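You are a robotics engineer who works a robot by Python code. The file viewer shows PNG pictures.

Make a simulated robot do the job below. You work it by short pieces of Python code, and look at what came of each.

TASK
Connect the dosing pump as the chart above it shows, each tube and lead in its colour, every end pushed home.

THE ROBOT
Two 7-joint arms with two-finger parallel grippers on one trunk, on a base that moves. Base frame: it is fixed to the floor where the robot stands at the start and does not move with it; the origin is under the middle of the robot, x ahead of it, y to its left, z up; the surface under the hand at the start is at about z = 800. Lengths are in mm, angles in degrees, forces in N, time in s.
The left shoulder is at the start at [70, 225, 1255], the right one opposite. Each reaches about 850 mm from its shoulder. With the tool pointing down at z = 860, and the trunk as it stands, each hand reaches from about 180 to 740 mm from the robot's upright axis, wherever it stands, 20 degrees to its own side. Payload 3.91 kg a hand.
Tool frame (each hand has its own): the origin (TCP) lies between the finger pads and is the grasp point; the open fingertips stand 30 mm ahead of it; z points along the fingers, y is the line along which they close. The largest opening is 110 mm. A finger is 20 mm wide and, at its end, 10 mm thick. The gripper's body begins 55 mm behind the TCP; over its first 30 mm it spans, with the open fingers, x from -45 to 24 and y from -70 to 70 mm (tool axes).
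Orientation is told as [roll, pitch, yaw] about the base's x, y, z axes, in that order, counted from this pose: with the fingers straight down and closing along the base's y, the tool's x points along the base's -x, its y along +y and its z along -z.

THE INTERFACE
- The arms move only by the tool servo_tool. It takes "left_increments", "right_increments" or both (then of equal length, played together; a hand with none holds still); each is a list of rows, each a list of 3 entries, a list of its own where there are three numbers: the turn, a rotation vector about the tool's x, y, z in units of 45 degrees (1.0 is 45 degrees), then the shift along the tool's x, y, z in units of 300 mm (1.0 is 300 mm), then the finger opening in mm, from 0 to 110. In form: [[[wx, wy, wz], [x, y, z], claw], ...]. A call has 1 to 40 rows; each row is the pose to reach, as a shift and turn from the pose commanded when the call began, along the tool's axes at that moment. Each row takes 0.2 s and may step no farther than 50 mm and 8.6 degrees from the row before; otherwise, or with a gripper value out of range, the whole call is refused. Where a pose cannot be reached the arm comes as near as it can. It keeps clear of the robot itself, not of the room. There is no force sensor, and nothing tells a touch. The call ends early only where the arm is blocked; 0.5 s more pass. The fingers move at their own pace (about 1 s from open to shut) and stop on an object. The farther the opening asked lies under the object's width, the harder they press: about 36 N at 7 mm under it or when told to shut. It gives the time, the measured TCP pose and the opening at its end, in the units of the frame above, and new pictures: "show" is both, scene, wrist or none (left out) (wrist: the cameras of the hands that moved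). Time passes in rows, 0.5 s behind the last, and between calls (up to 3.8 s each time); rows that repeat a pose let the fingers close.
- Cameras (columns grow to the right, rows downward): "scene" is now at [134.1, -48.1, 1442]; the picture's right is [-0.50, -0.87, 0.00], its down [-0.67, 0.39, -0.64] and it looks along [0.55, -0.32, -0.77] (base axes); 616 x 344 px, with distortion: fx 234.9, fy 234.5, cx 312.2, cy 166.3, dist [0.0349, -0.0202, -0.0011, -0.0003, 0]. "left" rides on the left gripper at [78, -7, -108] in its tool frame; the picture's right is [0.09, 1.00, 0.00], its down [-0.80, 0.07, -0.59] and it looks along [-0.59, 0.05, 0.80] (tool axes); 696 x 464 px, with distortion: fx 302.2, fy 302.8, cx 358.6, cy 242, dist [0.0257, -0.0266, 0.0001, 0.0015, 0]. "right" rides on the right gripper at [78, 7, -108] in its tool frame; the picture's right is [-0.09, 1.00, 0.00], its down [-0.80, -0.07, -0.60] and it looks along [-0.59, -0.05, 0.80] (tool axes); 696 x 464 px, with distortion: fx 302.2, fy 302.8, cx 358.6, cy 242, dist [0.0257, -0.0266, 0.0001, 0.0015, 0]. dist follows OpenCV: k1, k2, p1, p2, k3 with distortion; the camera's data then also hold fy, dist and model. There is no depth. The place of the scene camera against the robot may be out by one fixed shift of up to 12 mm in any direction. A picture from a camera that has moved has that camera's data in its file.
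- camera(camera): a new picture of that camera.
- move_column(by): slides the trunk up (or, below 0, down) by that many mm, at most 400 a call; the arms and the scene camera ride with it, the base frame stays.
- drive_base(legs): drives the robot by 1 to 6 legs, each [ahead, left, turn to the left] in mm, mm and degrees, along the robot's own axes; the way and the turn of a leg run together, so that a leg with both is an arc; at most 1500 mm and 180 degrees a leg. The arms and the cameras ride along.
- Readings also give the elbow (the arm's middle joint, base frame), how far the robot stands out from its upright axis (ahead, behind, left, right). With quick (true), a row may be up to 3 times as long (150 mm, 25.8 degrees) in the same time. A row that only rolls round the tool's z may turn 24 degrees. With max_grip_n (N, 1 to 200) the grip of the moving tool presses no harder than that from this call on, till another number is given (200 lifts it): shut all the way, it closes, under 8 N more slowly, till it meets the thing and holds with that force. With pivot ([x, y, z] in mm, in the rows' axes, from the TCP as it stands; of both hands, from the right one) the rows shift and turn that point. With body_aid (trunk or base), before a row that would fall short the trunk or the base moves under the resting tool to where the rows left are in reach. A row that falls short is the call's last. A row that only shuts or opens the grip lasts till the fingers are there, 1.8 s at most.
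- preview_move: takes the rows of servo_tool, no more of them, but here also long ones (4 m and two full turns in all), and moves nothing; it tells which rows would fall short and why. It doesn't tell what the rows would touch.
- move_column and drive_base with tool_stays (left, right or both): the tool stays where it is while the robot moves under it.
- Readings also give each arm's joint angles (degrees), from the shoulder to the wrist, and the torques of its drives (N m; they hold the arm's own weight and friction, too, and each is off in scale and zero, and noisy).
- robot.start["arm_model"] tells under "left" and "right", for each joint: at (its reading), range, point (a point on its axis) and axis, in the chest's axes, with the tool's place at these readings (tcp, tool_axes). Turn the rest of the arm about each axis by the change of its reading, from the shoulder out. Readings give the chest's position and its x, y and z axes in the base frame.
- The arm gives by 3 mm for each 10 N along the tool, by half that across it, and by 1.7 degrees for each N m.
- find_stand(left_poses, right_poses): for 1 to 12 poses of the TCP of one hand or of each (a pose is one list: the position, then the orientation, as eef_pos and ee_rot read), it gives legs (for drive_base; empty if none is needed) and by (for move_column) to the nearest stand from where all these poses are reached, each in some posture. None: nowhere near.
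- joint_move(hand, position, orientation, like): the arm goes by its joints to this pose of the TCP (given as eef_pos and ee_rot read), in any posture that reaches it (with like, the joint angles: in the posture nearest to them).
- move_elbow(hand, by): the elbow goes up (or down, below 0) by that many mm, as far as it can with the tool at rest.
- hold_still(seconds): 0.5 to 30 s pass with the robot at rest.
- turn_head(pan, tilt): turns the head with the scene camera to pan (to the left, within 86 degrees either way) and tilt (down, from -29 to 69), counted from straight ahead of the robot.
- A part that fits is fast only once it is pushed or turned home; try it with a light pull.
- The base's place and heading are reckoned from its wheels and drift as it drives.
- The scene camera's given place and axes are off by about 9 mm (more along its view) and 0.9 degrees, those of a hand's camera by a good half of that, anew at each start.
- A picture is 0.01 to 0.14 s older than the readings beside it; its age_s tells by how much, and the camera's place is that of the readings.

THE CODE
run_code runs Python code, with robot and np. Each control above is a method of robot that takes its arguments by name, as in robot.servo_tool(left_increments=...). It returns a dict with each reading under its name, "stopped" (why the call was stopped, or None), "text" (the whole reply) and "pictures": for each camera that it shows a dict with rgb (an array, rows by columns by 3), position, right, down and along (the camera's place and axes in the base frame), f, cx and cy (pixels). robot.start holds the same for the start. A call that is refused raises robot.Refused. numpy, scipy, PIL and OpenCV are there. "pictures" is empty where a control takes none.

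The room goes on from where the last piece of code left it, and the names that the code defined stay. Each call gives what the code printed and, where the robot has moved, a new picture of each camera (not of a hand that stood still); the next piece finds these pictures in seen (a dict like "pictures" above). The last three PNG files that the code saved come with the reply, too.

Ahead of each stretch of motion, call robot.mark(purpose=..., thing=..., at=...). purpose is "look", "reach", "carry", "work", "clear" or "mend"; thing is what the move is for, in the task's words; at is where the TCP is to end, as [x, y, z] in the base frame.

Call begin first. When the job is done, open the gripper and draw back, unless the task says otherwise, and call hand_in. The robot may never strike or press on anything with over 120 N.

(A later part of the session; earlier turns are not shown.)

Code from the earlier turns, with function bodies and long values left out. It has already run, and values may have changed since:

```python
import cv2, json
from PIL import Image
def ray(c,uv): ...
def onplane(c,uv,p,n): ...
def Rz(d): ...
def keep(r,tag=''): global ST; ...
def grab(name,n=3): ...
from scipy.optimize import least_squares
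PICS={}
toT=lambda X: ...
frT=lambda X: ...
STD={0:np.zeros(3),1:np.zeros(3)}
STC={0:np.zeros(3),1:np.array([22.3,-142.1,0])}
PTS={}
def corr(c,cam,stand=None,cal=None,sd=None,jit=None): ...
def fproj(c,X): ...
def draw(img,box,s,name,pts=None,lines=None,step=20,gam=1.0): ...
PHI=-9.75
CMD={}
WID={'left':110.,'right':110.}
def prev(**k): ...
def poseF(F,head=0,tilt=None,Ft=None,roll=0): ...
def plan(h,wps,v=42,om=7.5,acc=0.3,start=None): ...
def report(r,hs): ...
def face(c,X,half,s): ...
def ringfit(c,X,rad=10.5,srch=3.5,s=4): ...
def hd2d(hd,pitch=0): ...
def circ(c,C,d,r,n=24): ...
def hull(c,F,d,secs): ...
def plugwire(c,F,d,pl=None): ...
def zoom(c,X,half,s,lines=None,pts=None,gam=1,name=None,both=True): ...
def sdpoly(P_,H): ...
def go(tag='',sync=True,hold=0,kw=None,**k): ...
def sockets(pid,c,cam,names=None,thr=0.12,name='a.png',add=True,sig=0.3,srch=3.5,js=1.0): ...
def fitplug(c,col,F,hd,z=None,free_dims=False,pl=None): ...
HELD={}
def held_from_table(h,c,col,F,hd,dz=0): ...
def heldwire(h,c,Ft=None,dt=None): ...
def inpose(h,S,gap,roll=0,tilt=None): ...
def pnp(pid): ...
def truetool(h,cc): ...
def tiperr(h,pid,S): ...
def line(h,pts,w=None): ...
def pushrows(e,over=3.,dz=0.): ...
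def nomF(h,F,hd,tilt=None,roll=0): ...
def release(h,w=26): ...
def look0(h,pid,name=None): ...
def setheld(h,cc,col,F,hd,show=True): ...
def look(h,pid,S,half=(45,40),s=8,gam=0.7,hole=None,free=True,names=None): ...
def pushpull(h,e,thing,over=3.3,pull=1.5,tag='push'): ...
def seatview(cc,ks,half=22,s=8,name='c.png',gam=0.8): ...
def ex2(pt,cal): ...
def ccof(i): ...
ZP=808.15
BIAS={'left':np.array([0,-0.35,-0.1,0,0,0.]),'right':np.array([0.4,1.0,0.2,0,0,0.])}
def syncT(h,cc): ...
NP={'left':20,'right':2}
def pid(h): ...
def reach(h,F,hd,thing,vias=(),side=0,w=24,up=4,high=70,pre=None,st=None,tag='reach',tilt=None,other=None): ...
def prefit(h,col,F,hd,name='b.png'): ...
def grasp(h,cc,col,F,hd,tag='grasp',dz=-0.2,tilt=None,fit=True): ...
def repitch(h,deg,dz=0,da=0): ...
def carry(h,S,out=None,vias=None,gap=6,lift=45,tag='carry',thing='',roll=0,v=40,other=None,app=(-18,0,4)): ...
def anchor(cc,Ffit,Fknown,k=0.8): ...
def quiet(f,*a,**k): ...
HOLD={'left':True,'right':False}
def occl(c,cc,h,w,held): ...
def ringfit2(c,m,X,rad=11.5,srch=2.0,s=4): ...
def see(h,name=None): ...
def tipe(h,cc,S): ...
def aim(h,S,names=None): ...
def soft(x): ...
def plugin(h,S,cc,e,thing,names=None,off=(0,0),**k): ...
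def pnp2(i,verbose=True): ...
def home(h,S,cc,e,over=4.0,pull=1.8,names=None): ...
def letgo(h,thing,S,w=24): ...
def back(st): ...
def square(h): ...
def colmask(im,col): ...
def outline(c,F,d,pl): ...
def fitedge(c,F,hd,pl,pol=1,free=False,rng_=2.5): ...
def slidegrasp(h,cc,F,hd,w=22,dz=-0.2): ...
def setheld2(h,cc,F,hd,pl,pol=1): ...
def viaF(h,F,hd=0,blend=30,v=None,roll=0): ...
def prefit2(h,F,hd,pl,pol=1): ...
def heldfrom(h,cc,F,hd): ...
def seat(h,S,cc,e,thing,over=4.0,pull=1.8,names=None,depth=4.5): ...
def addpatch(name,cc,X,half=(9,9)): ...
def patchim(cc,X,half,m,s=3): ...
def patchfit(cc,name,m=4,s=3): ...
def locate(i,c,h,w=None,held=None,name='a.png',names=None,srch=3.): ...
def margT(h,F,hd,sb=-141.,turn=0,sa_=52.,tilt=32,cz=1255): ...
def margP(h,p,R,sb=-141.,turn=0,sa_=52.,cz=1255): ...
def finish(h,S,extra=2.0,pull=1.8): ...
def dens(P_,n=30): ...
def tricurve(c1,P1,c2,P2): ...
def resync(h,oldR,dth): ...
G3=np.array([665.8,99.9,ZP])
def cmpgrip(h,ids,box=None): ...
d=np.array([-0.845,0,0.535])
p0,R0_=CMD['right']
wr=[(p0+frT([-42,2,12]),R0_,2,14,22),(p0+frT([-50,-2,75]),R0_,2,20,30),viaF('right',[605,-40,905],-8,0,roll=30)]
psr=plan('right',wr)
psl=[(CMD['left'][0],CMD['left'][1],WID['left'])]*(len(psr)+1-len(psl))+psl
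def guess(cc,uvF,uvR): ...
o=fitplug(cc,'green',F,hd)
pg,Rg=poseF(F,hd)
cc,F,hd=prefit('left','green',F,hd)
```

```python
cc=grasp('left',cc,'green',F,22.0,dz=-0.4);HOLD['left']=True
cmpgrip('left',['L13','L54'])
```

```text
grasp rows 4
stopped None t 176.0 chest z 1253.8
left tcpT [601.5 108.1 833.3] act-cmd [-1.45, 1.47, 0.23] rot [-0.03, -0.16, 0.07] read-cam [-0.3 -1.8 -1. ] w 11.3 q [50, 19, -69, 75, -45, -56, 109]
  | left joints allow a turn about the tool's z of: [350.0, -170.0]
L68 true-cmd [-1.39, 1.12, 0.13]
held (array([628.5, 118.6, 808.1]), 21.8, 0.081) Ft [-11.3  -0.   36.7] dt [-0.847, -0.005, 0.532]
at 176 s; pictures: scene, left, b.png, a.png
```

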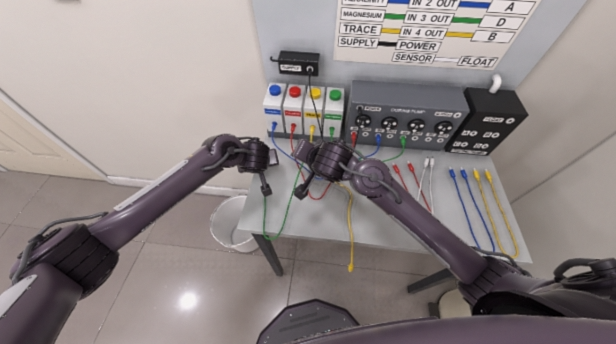

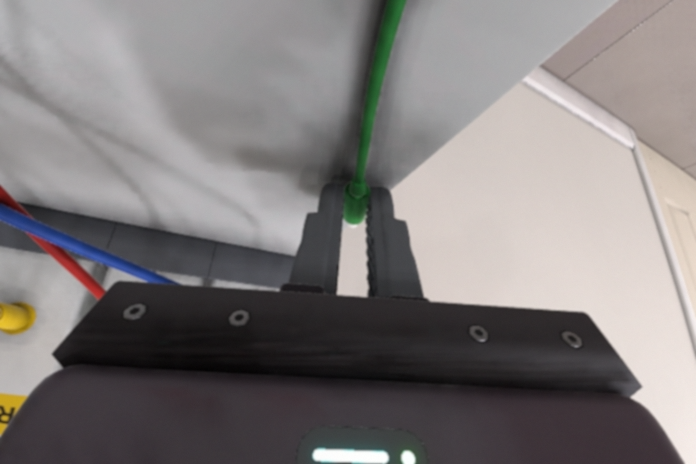

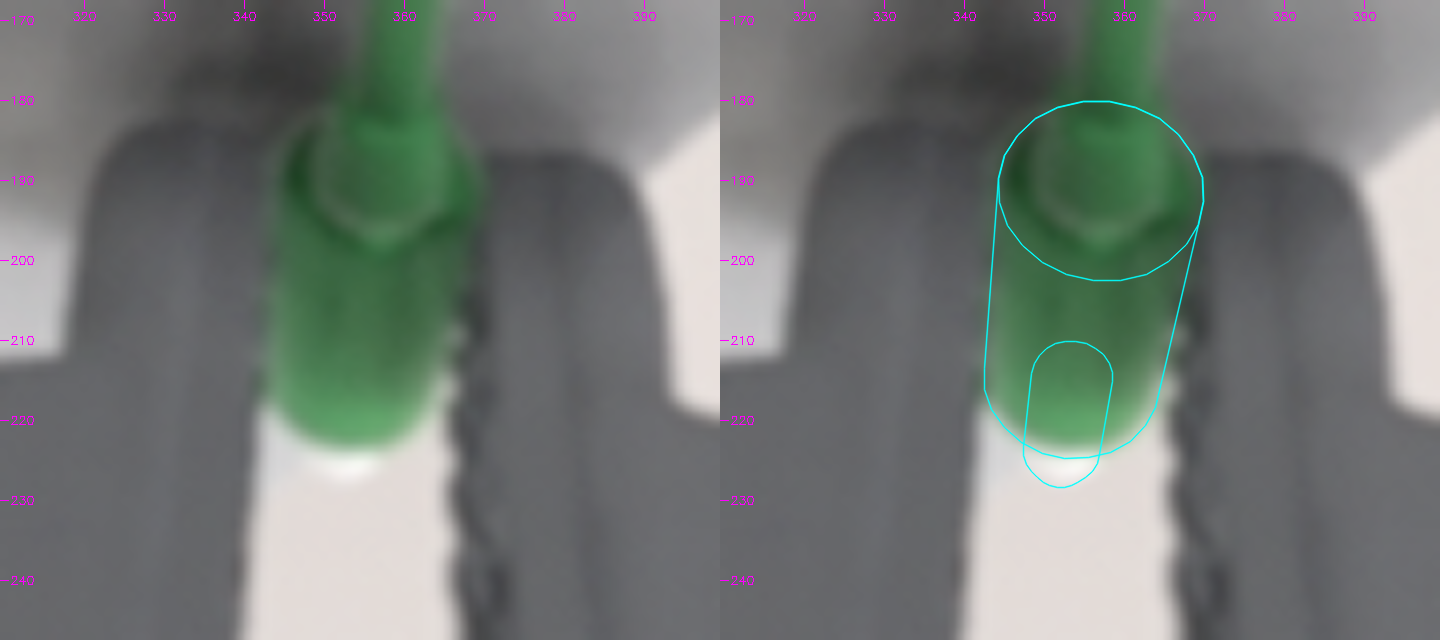

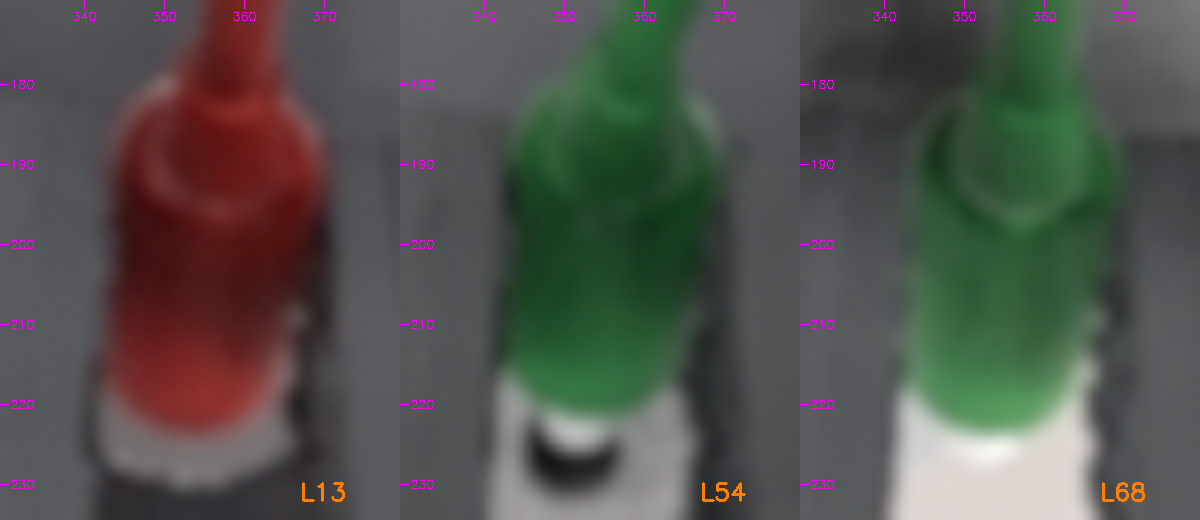

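```python
d=np.array([-0.845,-0.005,0.535]);HELD['left']=(np.array([-11.0,-0.2,37.0]),d/np.linalg.norm(d))
syncT('left',cc)
SB=-465
def at20(a,b,z):
    v=Rz(20)@np.array([a-52,b-SB,0.]);return [52+v[0],-141+v[1],z]
FL,FR=at20(585,-385,1075),at20(585,-600,1075);print(FL,FR)
p0,R0_=CMD['left']
psl=plan('left',[(p0+frT([-12,-4,60]),R0_,2,30,30),viaF('left',FL,20,0,roll=-15)])
psr=plan('right',[viaF('right',FR,20,0,roll=20)],v=24)
print(len(psl),len(psr));m=max(len(psl),len(psr));psr=[(CMD['right'][0],CMD['right'][1],2)]*(m-len(psr))+psr
robot.mark(purpose="carry",thing="green tube to OUT 3 and D",at=inpose('left',PTS['OUT3'],4,-15)[0].tolist())
r=go('lift',sync=False,left=psl,right=psr)
print(toT(r['left_elbow']),toT(r['right_elbow']),r['stands out'])
```

```text
[np.float64(525.4945554128358), np.float64(116.47214605545412), 1075] [np.float64(599.0288862278545), np.float64(-85.56176741351622), 1075]
10 11
lift rows 11
stopped None t 180.7 chest z 1251.9
left tcpT [ 495.1  115.6 1099.8] act-cmd [-0.77, 2.67, 0.34] rot [-0.1, 0.09, 0.31] read-cam [-1.2 -1.8 -1.2] w 11.4 q [86, 42, -70, 119, -85, -23, 167]
right tcpT [ 576.3 -101.3 1096.3] act-cmd [-0.19, 1.45, -1.83] rot [-0.33, 0.13, -0.17] read-cam [0.2 0.9 1.2] w 11.5 q [85, 58, -71, 123, -73, -16, 156]
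  | left joints allow a turn about the tool's z of: [340.0, 0.0]
  | right joints allow a turn about the tool's z of: [20.0, -330.0]
[ 193.5  356.7 1242.9] [ 435.7 -495.4 1245.5] [534.0, 265.0, 484.0, 543.0]
at 181 s; pictures: scene, right, left
```

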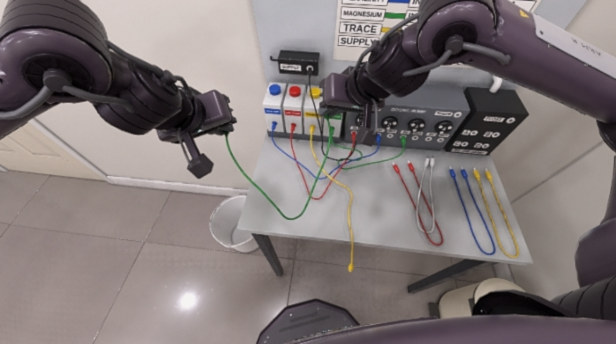

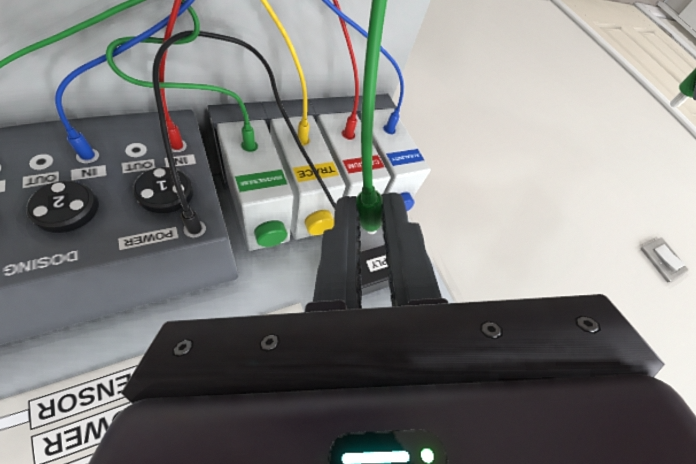

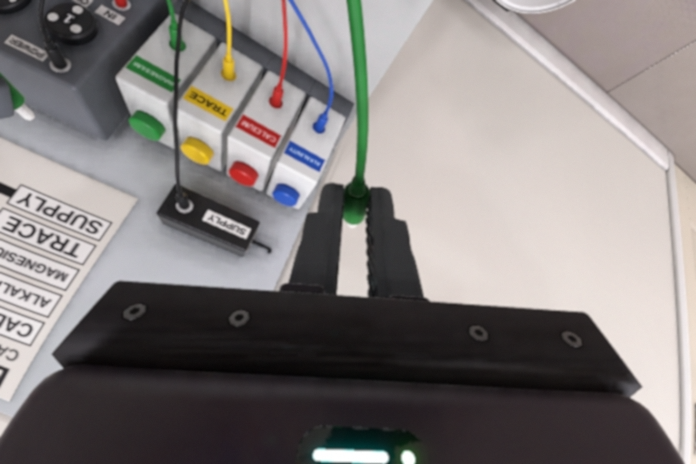

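```python
cRb=see('right');cLb=see('left')
csA=corr(grab('scene'),'scene',2,jit=PICS['S1']['jit'])
old={h:(CMD[h][0].copy(),CMD[h][1].copy()) for h in CMD};pos0=np.array(ST['robot x, y, heading']);print(pos0,toT([pos0[0],pos0[1],0]))
SB=-455;goal=frT([52,SB,0]);dth=PHI-pos0[2];dv=goal-np.array([pos0[0],pos0[1],0])
way=Rz(-pos0[2]-dth/2)@dv/np.sinc(np.radians(dth/2)/np.pi);print(way,dth)
r=keep(robot.drive_base(legs=[[float(way[0]),float(way[1]),float(dth)]]),'drive3')
pos1=np.array(r['robot x, y, heading']);print(r['stopped'],pos1,toT([pos1[0],pos1[1],0]),r['stands out'])
```

```text
pnp R40 shift [-0.51, -0.35, 1.99] rot [0.03, -0.13, -0.13] {'CALC': 0.6, 'OUT1': 0.05, 'OUT2': 0.04, 'POWER': 0.24}
pnp R40 shift [-1.04, -0.76, 2.42] rot [0.11, -0.15, -0.1] {'CALC': 0.23, 'OUT1': 0.03, 'OUT2': 0.04, 'POWER': 0.42, 'labA': 0.07}
R40 true-cmd [-1.01, 0.59, 1.0]
pnp L69 shift [-0.91, -1.7, 0.44] rot [-0.02, -0.01, -0.2] {'ALK': 0.56, 'CALC': 0.33, 'IN1': 0.08, 'POWER': 0.14}
L69 true-cmd [-1.56, 0.56, 0.79]
[  24.3 -142.5   10.1] [  48.1 -136.3    0. ]
[ -51.3 -316.2    0. ] -19.85
stopped in leg 1: the robot was blocked (the scanner: something stands in the base's way); the commanded pose is now the measured one [ -12.1 -434.1   -7.1] [  61.6 -429.9    0. ] [533.0, 265.0, 486.0, 544.0]
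at 187 s; pictures: scene, right, left
```

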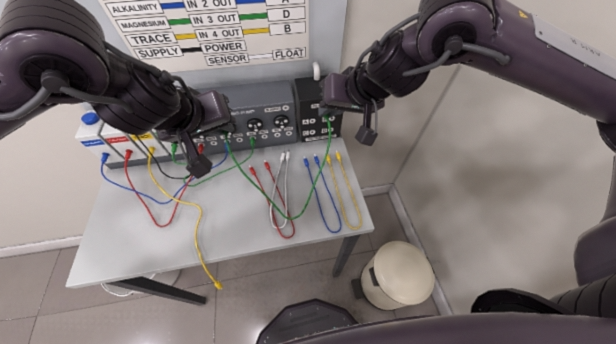

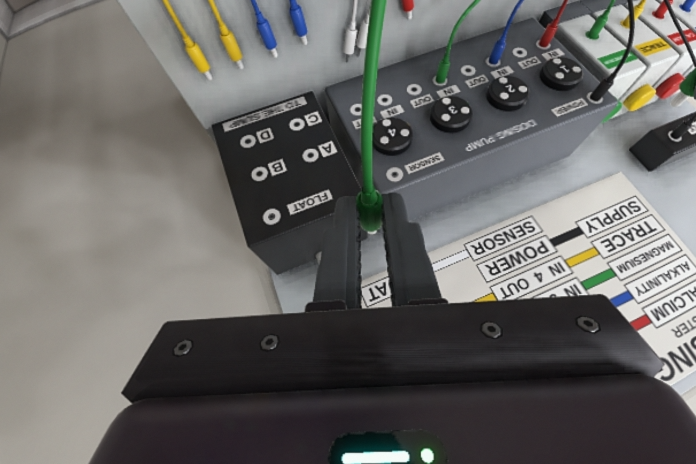

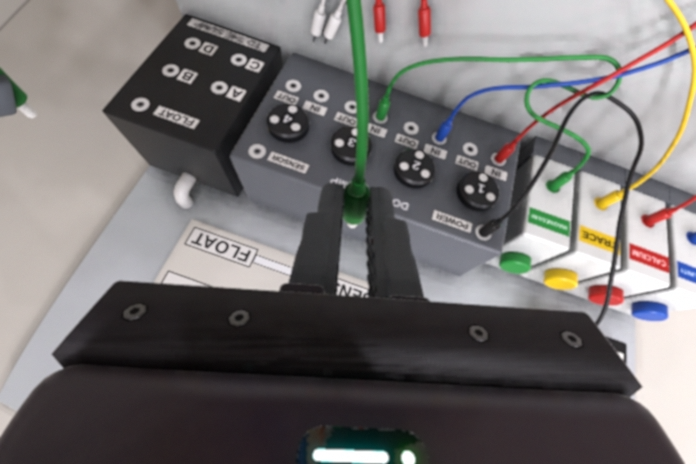

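```python
STD[3]=np.zeros(3);STC[3]=np.array([pos1[0],pos1[1],0.]);STAND=3;USEP=set()
ids=[]
for h in('left','right'):
    i=pid(h);cc=locate(i,grab(h),h,name={'left':'a.png','right':'b.png'}[h],srch=8.);ids.append(i)
def res(s):
    out=[]
    for i in ids:
        d=PICS[i];c_=corr(d['c'],d['cam'],3,sd=s,jit=BIAS[d['cam']])
        for k,uv in d['obs'].items(): out+=list(fproj(c_,PTS[k])[0]-uv)
    return np.r_[out,s*np.array([.03,.03,.3])]
o=least_squares(res,np.zeros(3),loss='soft_l1');print(o.x,np.round(o.fun,1))
```

```text
pnp L70 shift [-0.1, 2.22, 0.9] rot [0.09, -0.04, 0.13] {'IN1': 0.32, 'OUT1': 0.08, 'IN2': 0.34, 'OUT2': 0.12, 'IN3': 0.73, 'IN4': 0.16, 'OUT4': 0.04, 'POWER': 0.57, 'SENSOR': 0.75, 'A': 0.14, 'B': 0.06, 'C': 0.09, 'D': 0.07, 'FLOAT': 0.07}
pnp R41 shift [1.64, 4.22, 2.06] rot [0.06, 0.12, 0.05] {'OUT1': 0.15, 'OUT2': 0.04, 'IN3': 0.79, 'OUT3': 0.08, 'IN4': 0.14, 'SENSOR': 0.49, 'A': 0.19, 'B': 0.02, 'C': 0.07, 'D': 0.05, 'FLOAT': 0.04}
[1.3 2.3 0.1] [ 0.2  0.3  0.2  0.6  0.3  0.1  0.2  0.5  0.2 -0.3  0.1  0.3 -0.1  0.2  0.5  0.3 -1.1  0.3 -0.2  0.4 -0.3  0.2 -0.1  0.1 -0.2  0.1 -0.4  0.3 -0.   0.1  0.1
 -0.   0.1 -0.8  0.1 -0.1  0.1 -0.1 -0.5  0.4  0.1 -0.  -0.2 -0.  -0.1 -0.2 -0.2 -0.2 -0.2  0.1  0.   0.1  0. ]
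at 187 s; pictures: a.png, b.png
```

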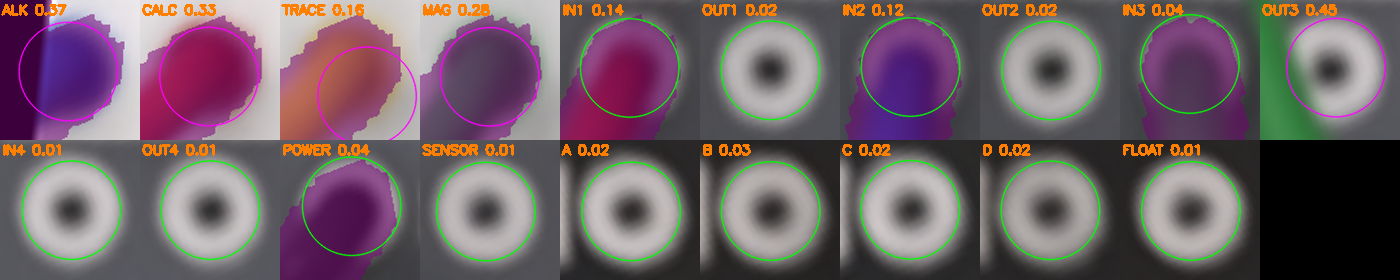

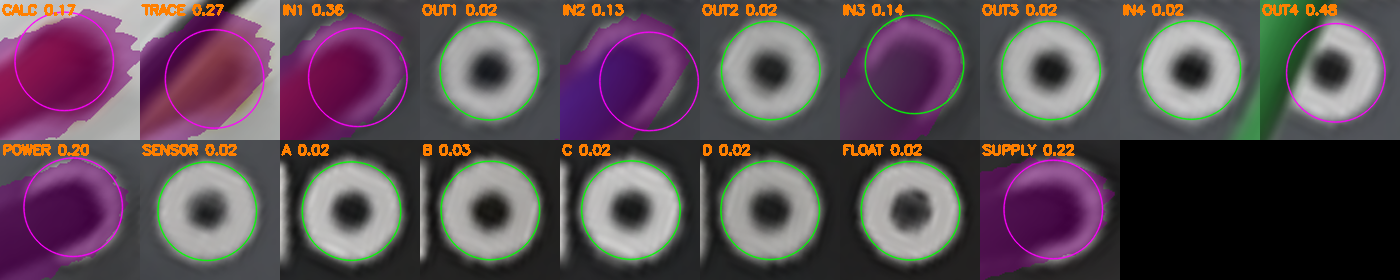

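```python
STD[3]=o.x
for i in ids: PICS.pop(i)
dth=pos1[2]-pos0[2]+o.x[2]
cL=resync('left',old['left'][1],dth);cR=resync('right',old['right'][1],dth)
def refine(k,apply=False):
    O=[(ccof(i),d['obs'][k],d.get('osig',{}).get(k,.3),i) for i,d in PICS.items() if k in d.get('obs',{}) and d['cam']!='scene' and 'jit' in d and len(d['obs'])>=5]
    f=lambda x:np.concatenate([(fproj(c_,PTS[k]+x)[0]-uv)/s for c_,uv,s,i in O])
    q=least_squares(f,np.zeros(3),loss='soft_l1');print(k,len(O),'at',toT(PTS[k]),'shift',np.round(toT(q.x),2).tolist(),'rms',np.round(np.sqrt(np.mean(f(np.zeros(3))**2)),2),np.round(np.sqrt(np.mean(q.fun**2)),2))
    if apply: PTS[k]=PTS[k]+q.x
for k in ['OUT1','OUT2','OUT3','IN4','OUT4','A','B','C','D','FLOAT']: refine(k)
refine('SENSOR',True)
cs=corr(grab('scene'),'scene',3,jit=PICS['S1']['jit'])
a_=draw(csA['rgb'],(326,225,376,285),12,None,step=10,gam=.8);b_=draw(cs['rgb'],(185,240,235,300),12,None,step=10,gam=.8)
Image.fromarray(np.hstack([a_,b_])).save('a.png')
```

```text
pnp L71 shift [-0.7, -0.54, 0.86] rot [0.07, -0.03, 0.03] {'IN1': 0.29, 'OUT1': 0.07, 'IN2': 0.33, 'OUT2': 0.1, 'IN3': 0.65, 'IN4': 0.13, 'OUT4': 0.02, 'POWER': 0.54, 'SENSOR': 0.82, 'A': 0.13, 'B': 0.05, 'C': 0.08, 'D': 0.06, 'FLOAT': 0.05}
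left true [ 558.6 -317.6 1100.2] rot diff [-0.41, 0.04, -0.13]
pnp R42 shift [0.57, 1.29, 2.12] rot [0.05, 0.12, -0.03] {'OUT1': 0.14, 'OUT2': 0.05, 'IN3': 0.79, 'OUT3': 0.07, 'IN4': 0.13, 'SENSOR': 0.51, 'A': 0.19, 'B': 0.03, 'C': 0.07, 'D': 0.05, 'FLOAT': 0.02}
right true [ 574.5 -548.2 1098.2] rot diff [0.2, 0.44, -0.34]
OUT1 39 at [ 741.8 -221.2  859.1] shift [-0.05, 0.01, -0.03] rms 0.63 0.52
OUT2 37 at [ 741.9 -301.2  859.1] shift [-0.02, -0.02, -0.01] rms 0.41 0.35
OUT3 36 at [ 742.  -381.3  859.1] shift [0.01, 0.0, -0.05] rms 0.39 0.28
IN4 32 at [ 742.1 -423.2  859.1] shift [0.01, -0.05, 0.01] rms 0.47 0.37
OUT4 27 at [ 742.1 -461.3  859.1] shift [-0.02, 0.06, 0.03] rms 0.39 0.29
A 17 at [ 742.2 -540.2  901.3] shift [-0.1, -0.1, -0.06] rms 1.33 0.47
B 17 at [ 742.2 -604.2  901.3] shift [-0.0, -0.04, -0.11] rms 0.71 0.28
C 19 at [ 742.2 -540.2  849.1] shift [0.06, 0.02, 0.04] rms 0.74 0.46
D 11 at [ 742.3 -604.2  849.1] shift [0.07, -0.0, 0.0] rms 0.43 0.37
FLOAT 8 at [ 742.2 -607.3  961.2] shift [-0.06, 0.02, 0.01] rms 0.55 0.53
SENSOR 13 at [ 742.1 -461.4  967.4] shift [-0.3, 0.81, 0.13] rms 4.66 1.28
at 187 s; pictures: a.png
```

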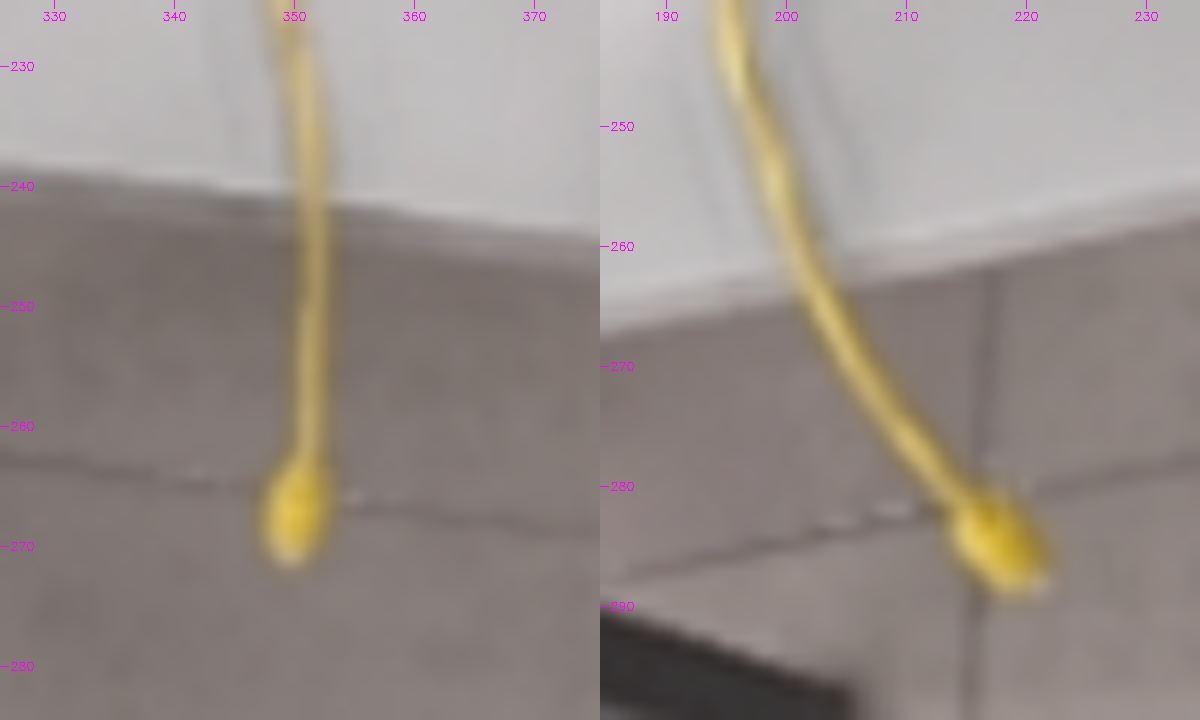

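```python
def tri2(c1,u1,c2,u2):
    o1,v1=ray(c1,u1);o2,v2=ray(c2,u2);t=np.linalg.lstsq(np.stack([v1,-v2],1),o2-o1,rcond=None)[0];A=o1+v1*t[0];B=o2+v2*t[1];return (A+B)/2,np.linalg.norm(A-B)
for u1,u2 in[((351,262.5),(214.7,281.8)),((350,267.2),(217.7,285)),((349.5,270.8),(221,288.2))]:
    X,m=tri2(csA,u1,cs,u2);print(toT(X),round(m,1))
tricurve(cs,[(198,252),(201,262),(205,270),(210,277)],csA,[(349,226),(351.5,238),(351.8,250),(351,262)])
# carry both
pL,RL=inpose('left',PTS['OUT3'],4,-15);pR,RR=inpose('right',PTS['D'],4,15)
psl=plan('left',[viaF('left',[640,-372,900],0,40,roll=-15),(pL+frT([-18,0,4]),RL,2,14,26),(pL,RL,2,0,10)],v=40)
psr=plan('right',[viaF('right',[640,-598,892],0,40,roll=16),(pR+frT([-18,0,4]),RR,2,14,26),(pR,RR,2,0,10)],v=40)
print(len(psl),len(psr));m=max(len(psl),len(psr))
print(prev(left=psl+psl[-1:]*(m-len(psl)),right=psr+psr[-1:]*(m-len(psr)))['text'])
```

```text
[ 361.8 -202.4  724.3] 2.4
[ 355.9 -203.   699.6] 0.5
[ 351.  -204.8  675.5] 0.1
(198, 252) -> [ 419. -187.  813.] miss 0.3 [350. 232.]
(201, 262) -> [ 396. -192.  803.] miss 0.1 [352. 242.]
(205, 270) -> [ 380. -196.  782.] miss 0.3 [352. 250.]
(210, 277) -> [ 368. -199.  752.] miss 0.3 [351. 258.]
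11 11
every row is in reach
at 187 s; pictures: scene
```

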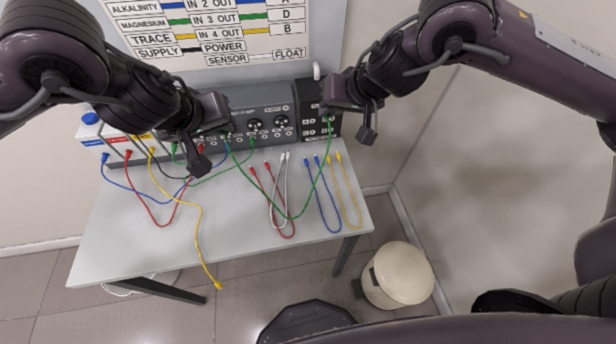

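```python
robot.mark(purpose="carry",thing="green tube to OUT 3 and D",at=pL.tolist())
r=go('carry',sync=False,left=psl,right=psr);print(r['stands out'])
ccR,eR=aim('right','D');Image.open('b.png').save('c.png')
ccL,eL=aim('left','OUT3')
```

```text
carry rows 11
stopped None t 189.9 chest z 1254.0
left tcpT [ 696.7 -379.9  883.6] act-cmd [1.79, -5.4, 0.0] rot [-0.23, -0.13, -0.09] read-cam [-1.1 -1.  -1. ] w 11.4 q [69, 23, -88, 75, -42, -28, 127]
right tcpT [ 693.9 -616.3  869.9] act-cmd [-3.26, -5.77, -3.07] rot [0.25, 0.23, -0.47] read-cam [0.3 1.9 1. ] w 11.5 q [65, 49, -85, 86, -38, -20, 119]
  | left joints allow a turn about the tool's z of: [340.0, -140.0]
  | right joints allow a turn about the tool's z of: [160.0, -320.0]
[664.0, 265.0, 393.0, 511.0]
pnp R43 shift [-0.64, 1.98, 1.69] rot [0.03, -0.03, -0.03] {'IN4': 0.06, 'OUT4': 0.15, 'A': 0.32, 'C': 0.13, 'D': 0.05}
socket-tip D [6.8, 0.67, 1.42] socket-F [20.8, 0.57, 1.37] yaw -0.4 pitch -0.2 n 5
pnp L72 shift [-1.43, 0.78, 0.3] rot [-0.16, 0.07, -0.14] {'OUT1': 0.06, 'IN2': 1.16, 'OUT2': 0.09, 'OUT3': 0.26, 'IN4': 0.08, 'OUT4': 0.11, 'A': 0.24, 'C': 0.09, 'D': 0.14}
socket-tip OUT3 [2.92, 2.04, -0.29] socket-F [16.92, 1.93, -0.26] yaw -0.4 pitch 0.1 n 9
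at 190 s; pictures: scene, right, left, c.png, a.png, b.png
```

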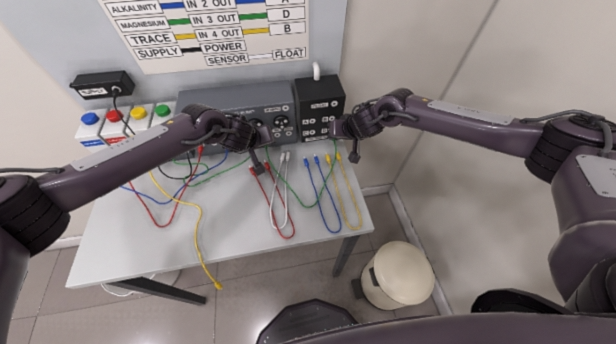

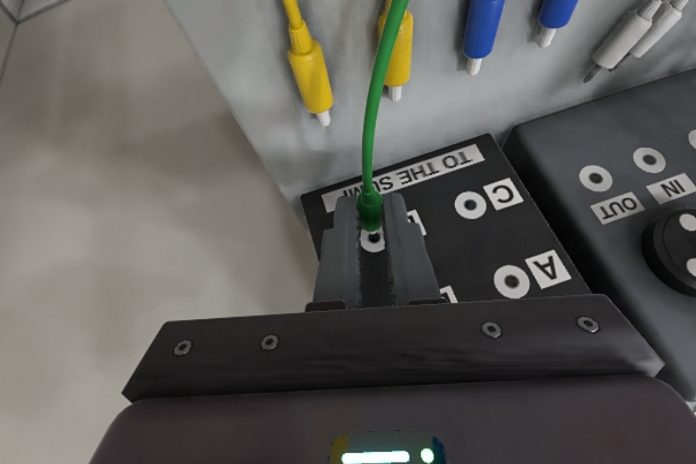

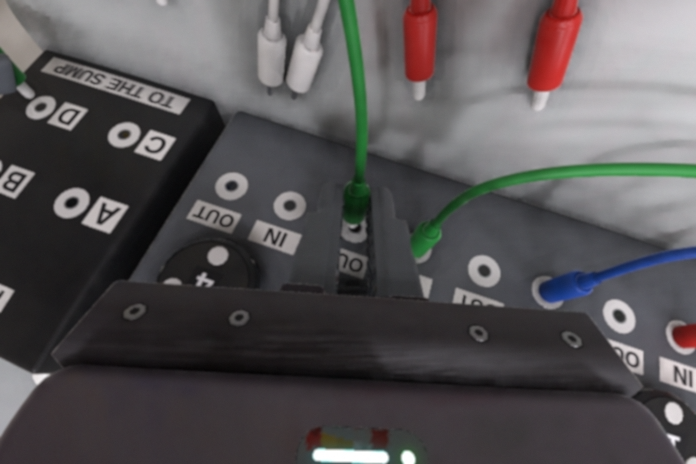

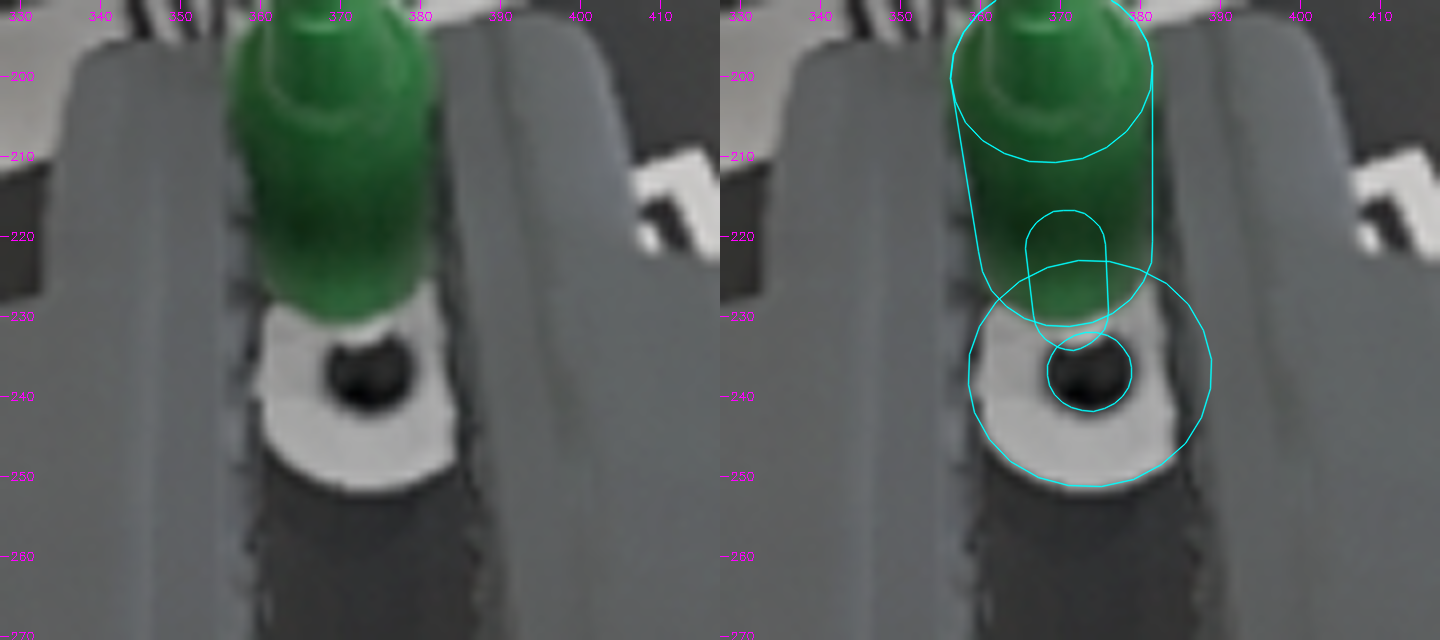

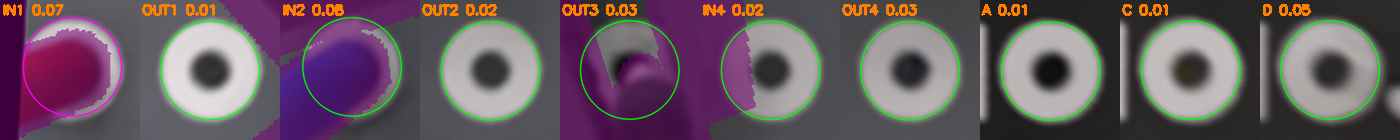

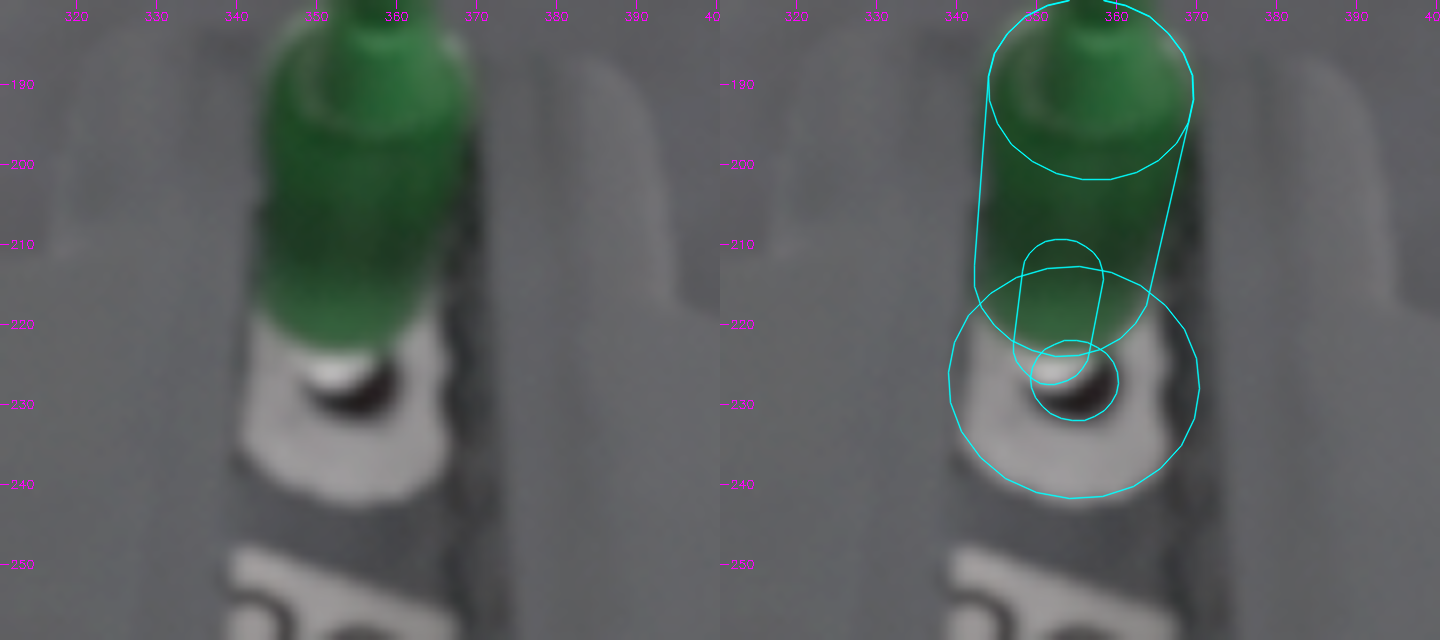

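```python
ccL,eL,ok=quiet(plugin,'left','OUT3',ccL,eL,'green tube into OUT 3');print(ok)
def cross(hv,ccv,h,cch,name='a.png',half=(30,25),s=11):
    p,R=truetool(h,cch);Ft,dt=HELD[h];zoom(ccv,p+R@Ft,half,s,plugwire(ccv,p+R@Ft,R@dt),gam=0.7,name=name)
Image.open('b.png').save('c.png')
ccR,eR=aim('right','D');cross('left',ccL,'right',ccR)
```

```text
socket-tip OUT3 [0.1, 0.85, 0.13] socket-F [14.1, 0.77, 0.16] yaw -0.3 pitch 0.1 n 10
MOUTH [0.1, 0.85, 0.13]
socket-tip OUT3 [-2.9, -0.01, 0.04] socket-F [11.1, -0.09, 0.06] yaw -0.3 pitch 0.1 n 10
ENTERED gap 11.10 give 1.58
socket-tip OUT3 [-13.48, -0.01, 0.08] socket-F [0.52, -0.12, 0.01] yaw -0.5 pitch -0.3 n 8
PUSHED gap 0.52 give 4.34
socket-tip OUT3 [-13.61, -0.05, 0.02] socket-F [0.39, -0.11, 0.08] yaw -0.2 pitch 0.2 n 8
PULLED gap 0.39 moved -0.14 stretch 1.68
True
pnp R44 shift [-0.52, 1.95, 1.64] rot [0.04, -0.03, -0.03] {'IN4': 0.06, 'OUT4': 0.17, 'A': 0.29, 'C': 0.13, 'D': 0.03}
socket-tip D [6.46, 1.11, 1.48] socket-F [20.46, 1.0, 1.43] yaw -0.4 pitch -0.2 n 5
at 193 s; pictures: scene, left, c.png, b.png, a.png
```

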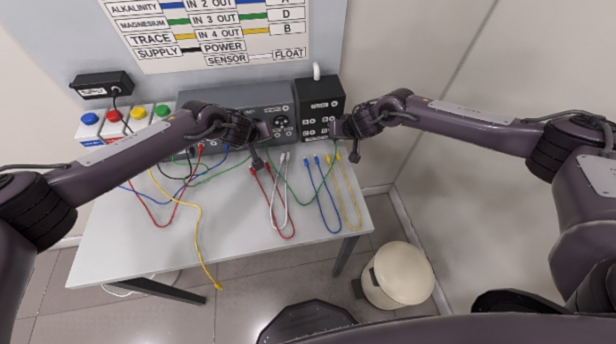

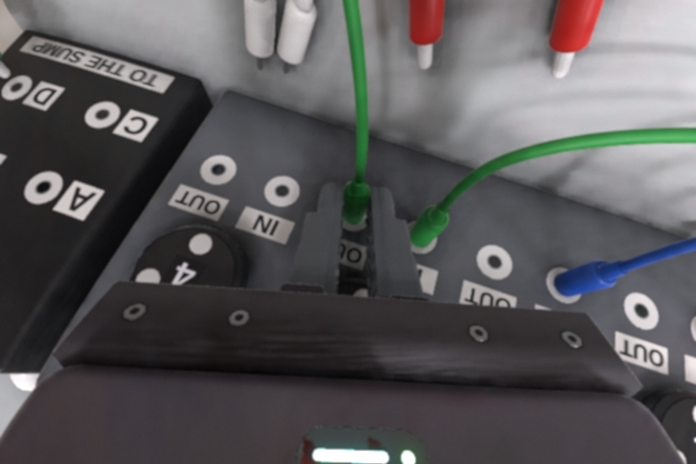

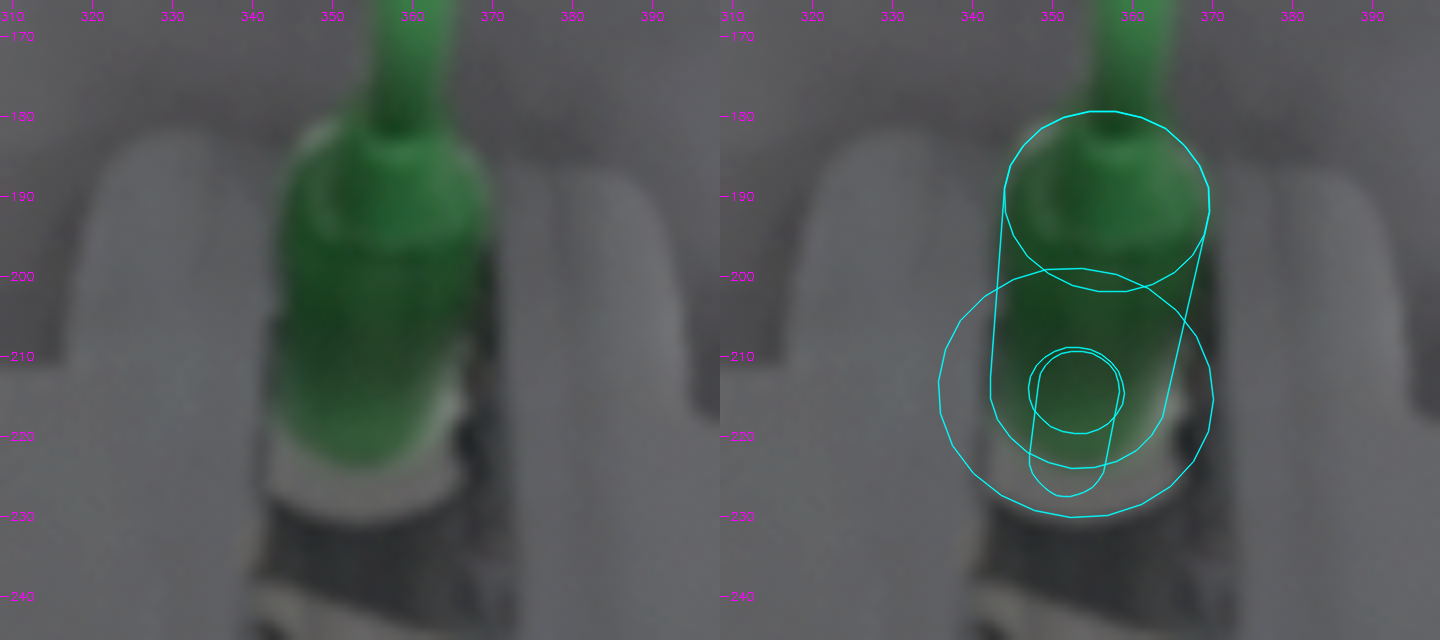

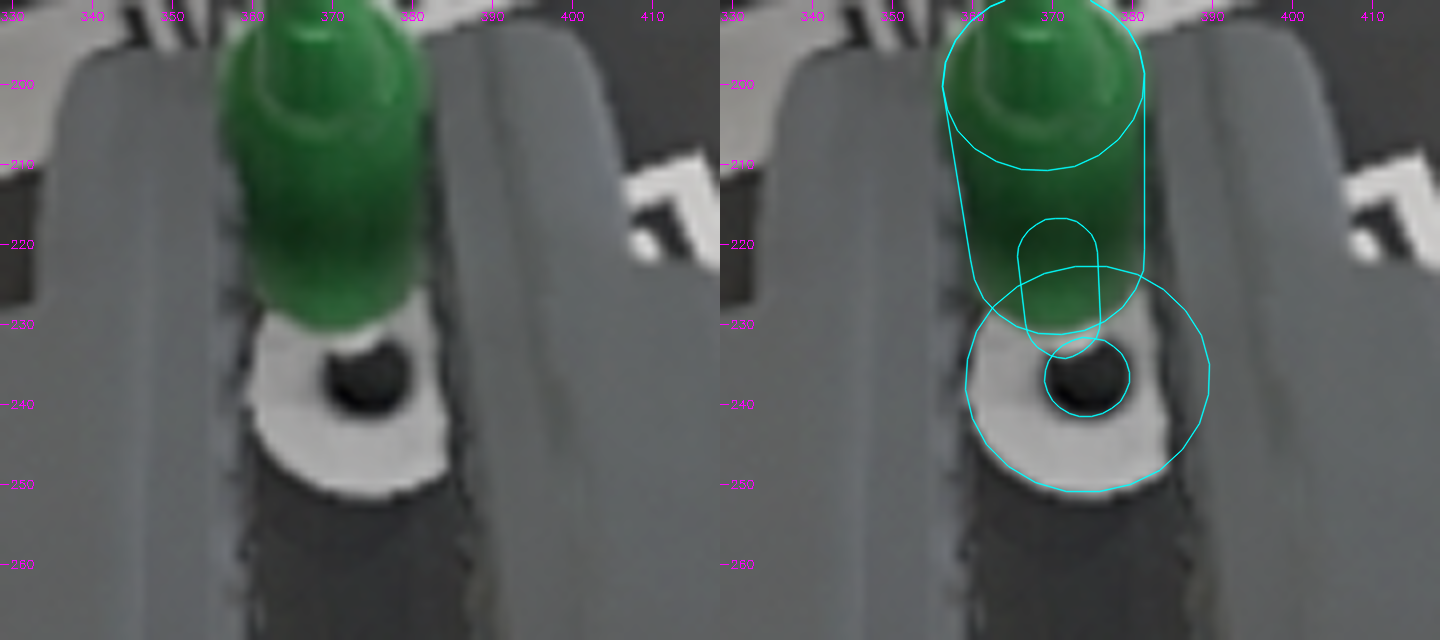

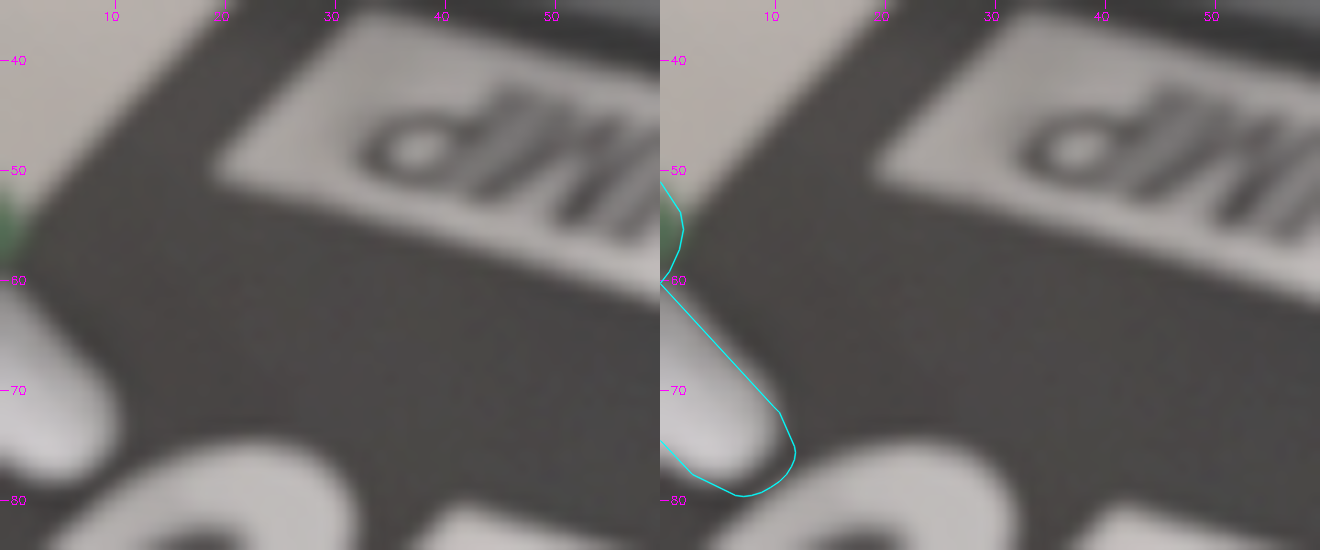

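```python
ccR,eR,ok=quiet(plugin,'right','D',ccR,eR,'green tube into D');print(ok)
```

```text
socket-tip D [1.42, 0.46, -0.28] socket-F [15.42, 0.34, -0.36] yaw -0.5 pitch -0.3 n 5
MOUTH [1.42, 0.46, -0.28]
socket-tip D [-4.43, -0.03, 0.22] socket-F [9.57, -0.16, 0.11] yaw -0.5 pitch -0.4 n 5
ENTERED gap 9.57 give 0.01
socket-tip D [-14.93, -0.03, 0.19] socket-F [-0.93, -0.12, 0.04] yaw -0.4 pitch -0.6 n 4
PUSHED gap -0.93 give 2.98
socket-tip D [-14.88, 0.01, 0.11] socket-F [-0.88, -0.11, 0.06] yaw -0.5 pitch -0.2 n 4
PULLED gap -0.88 moved 0.05 stretch 1.57
True
at 197 s; pictures: scene, right, c.png, a.png, b.png
```

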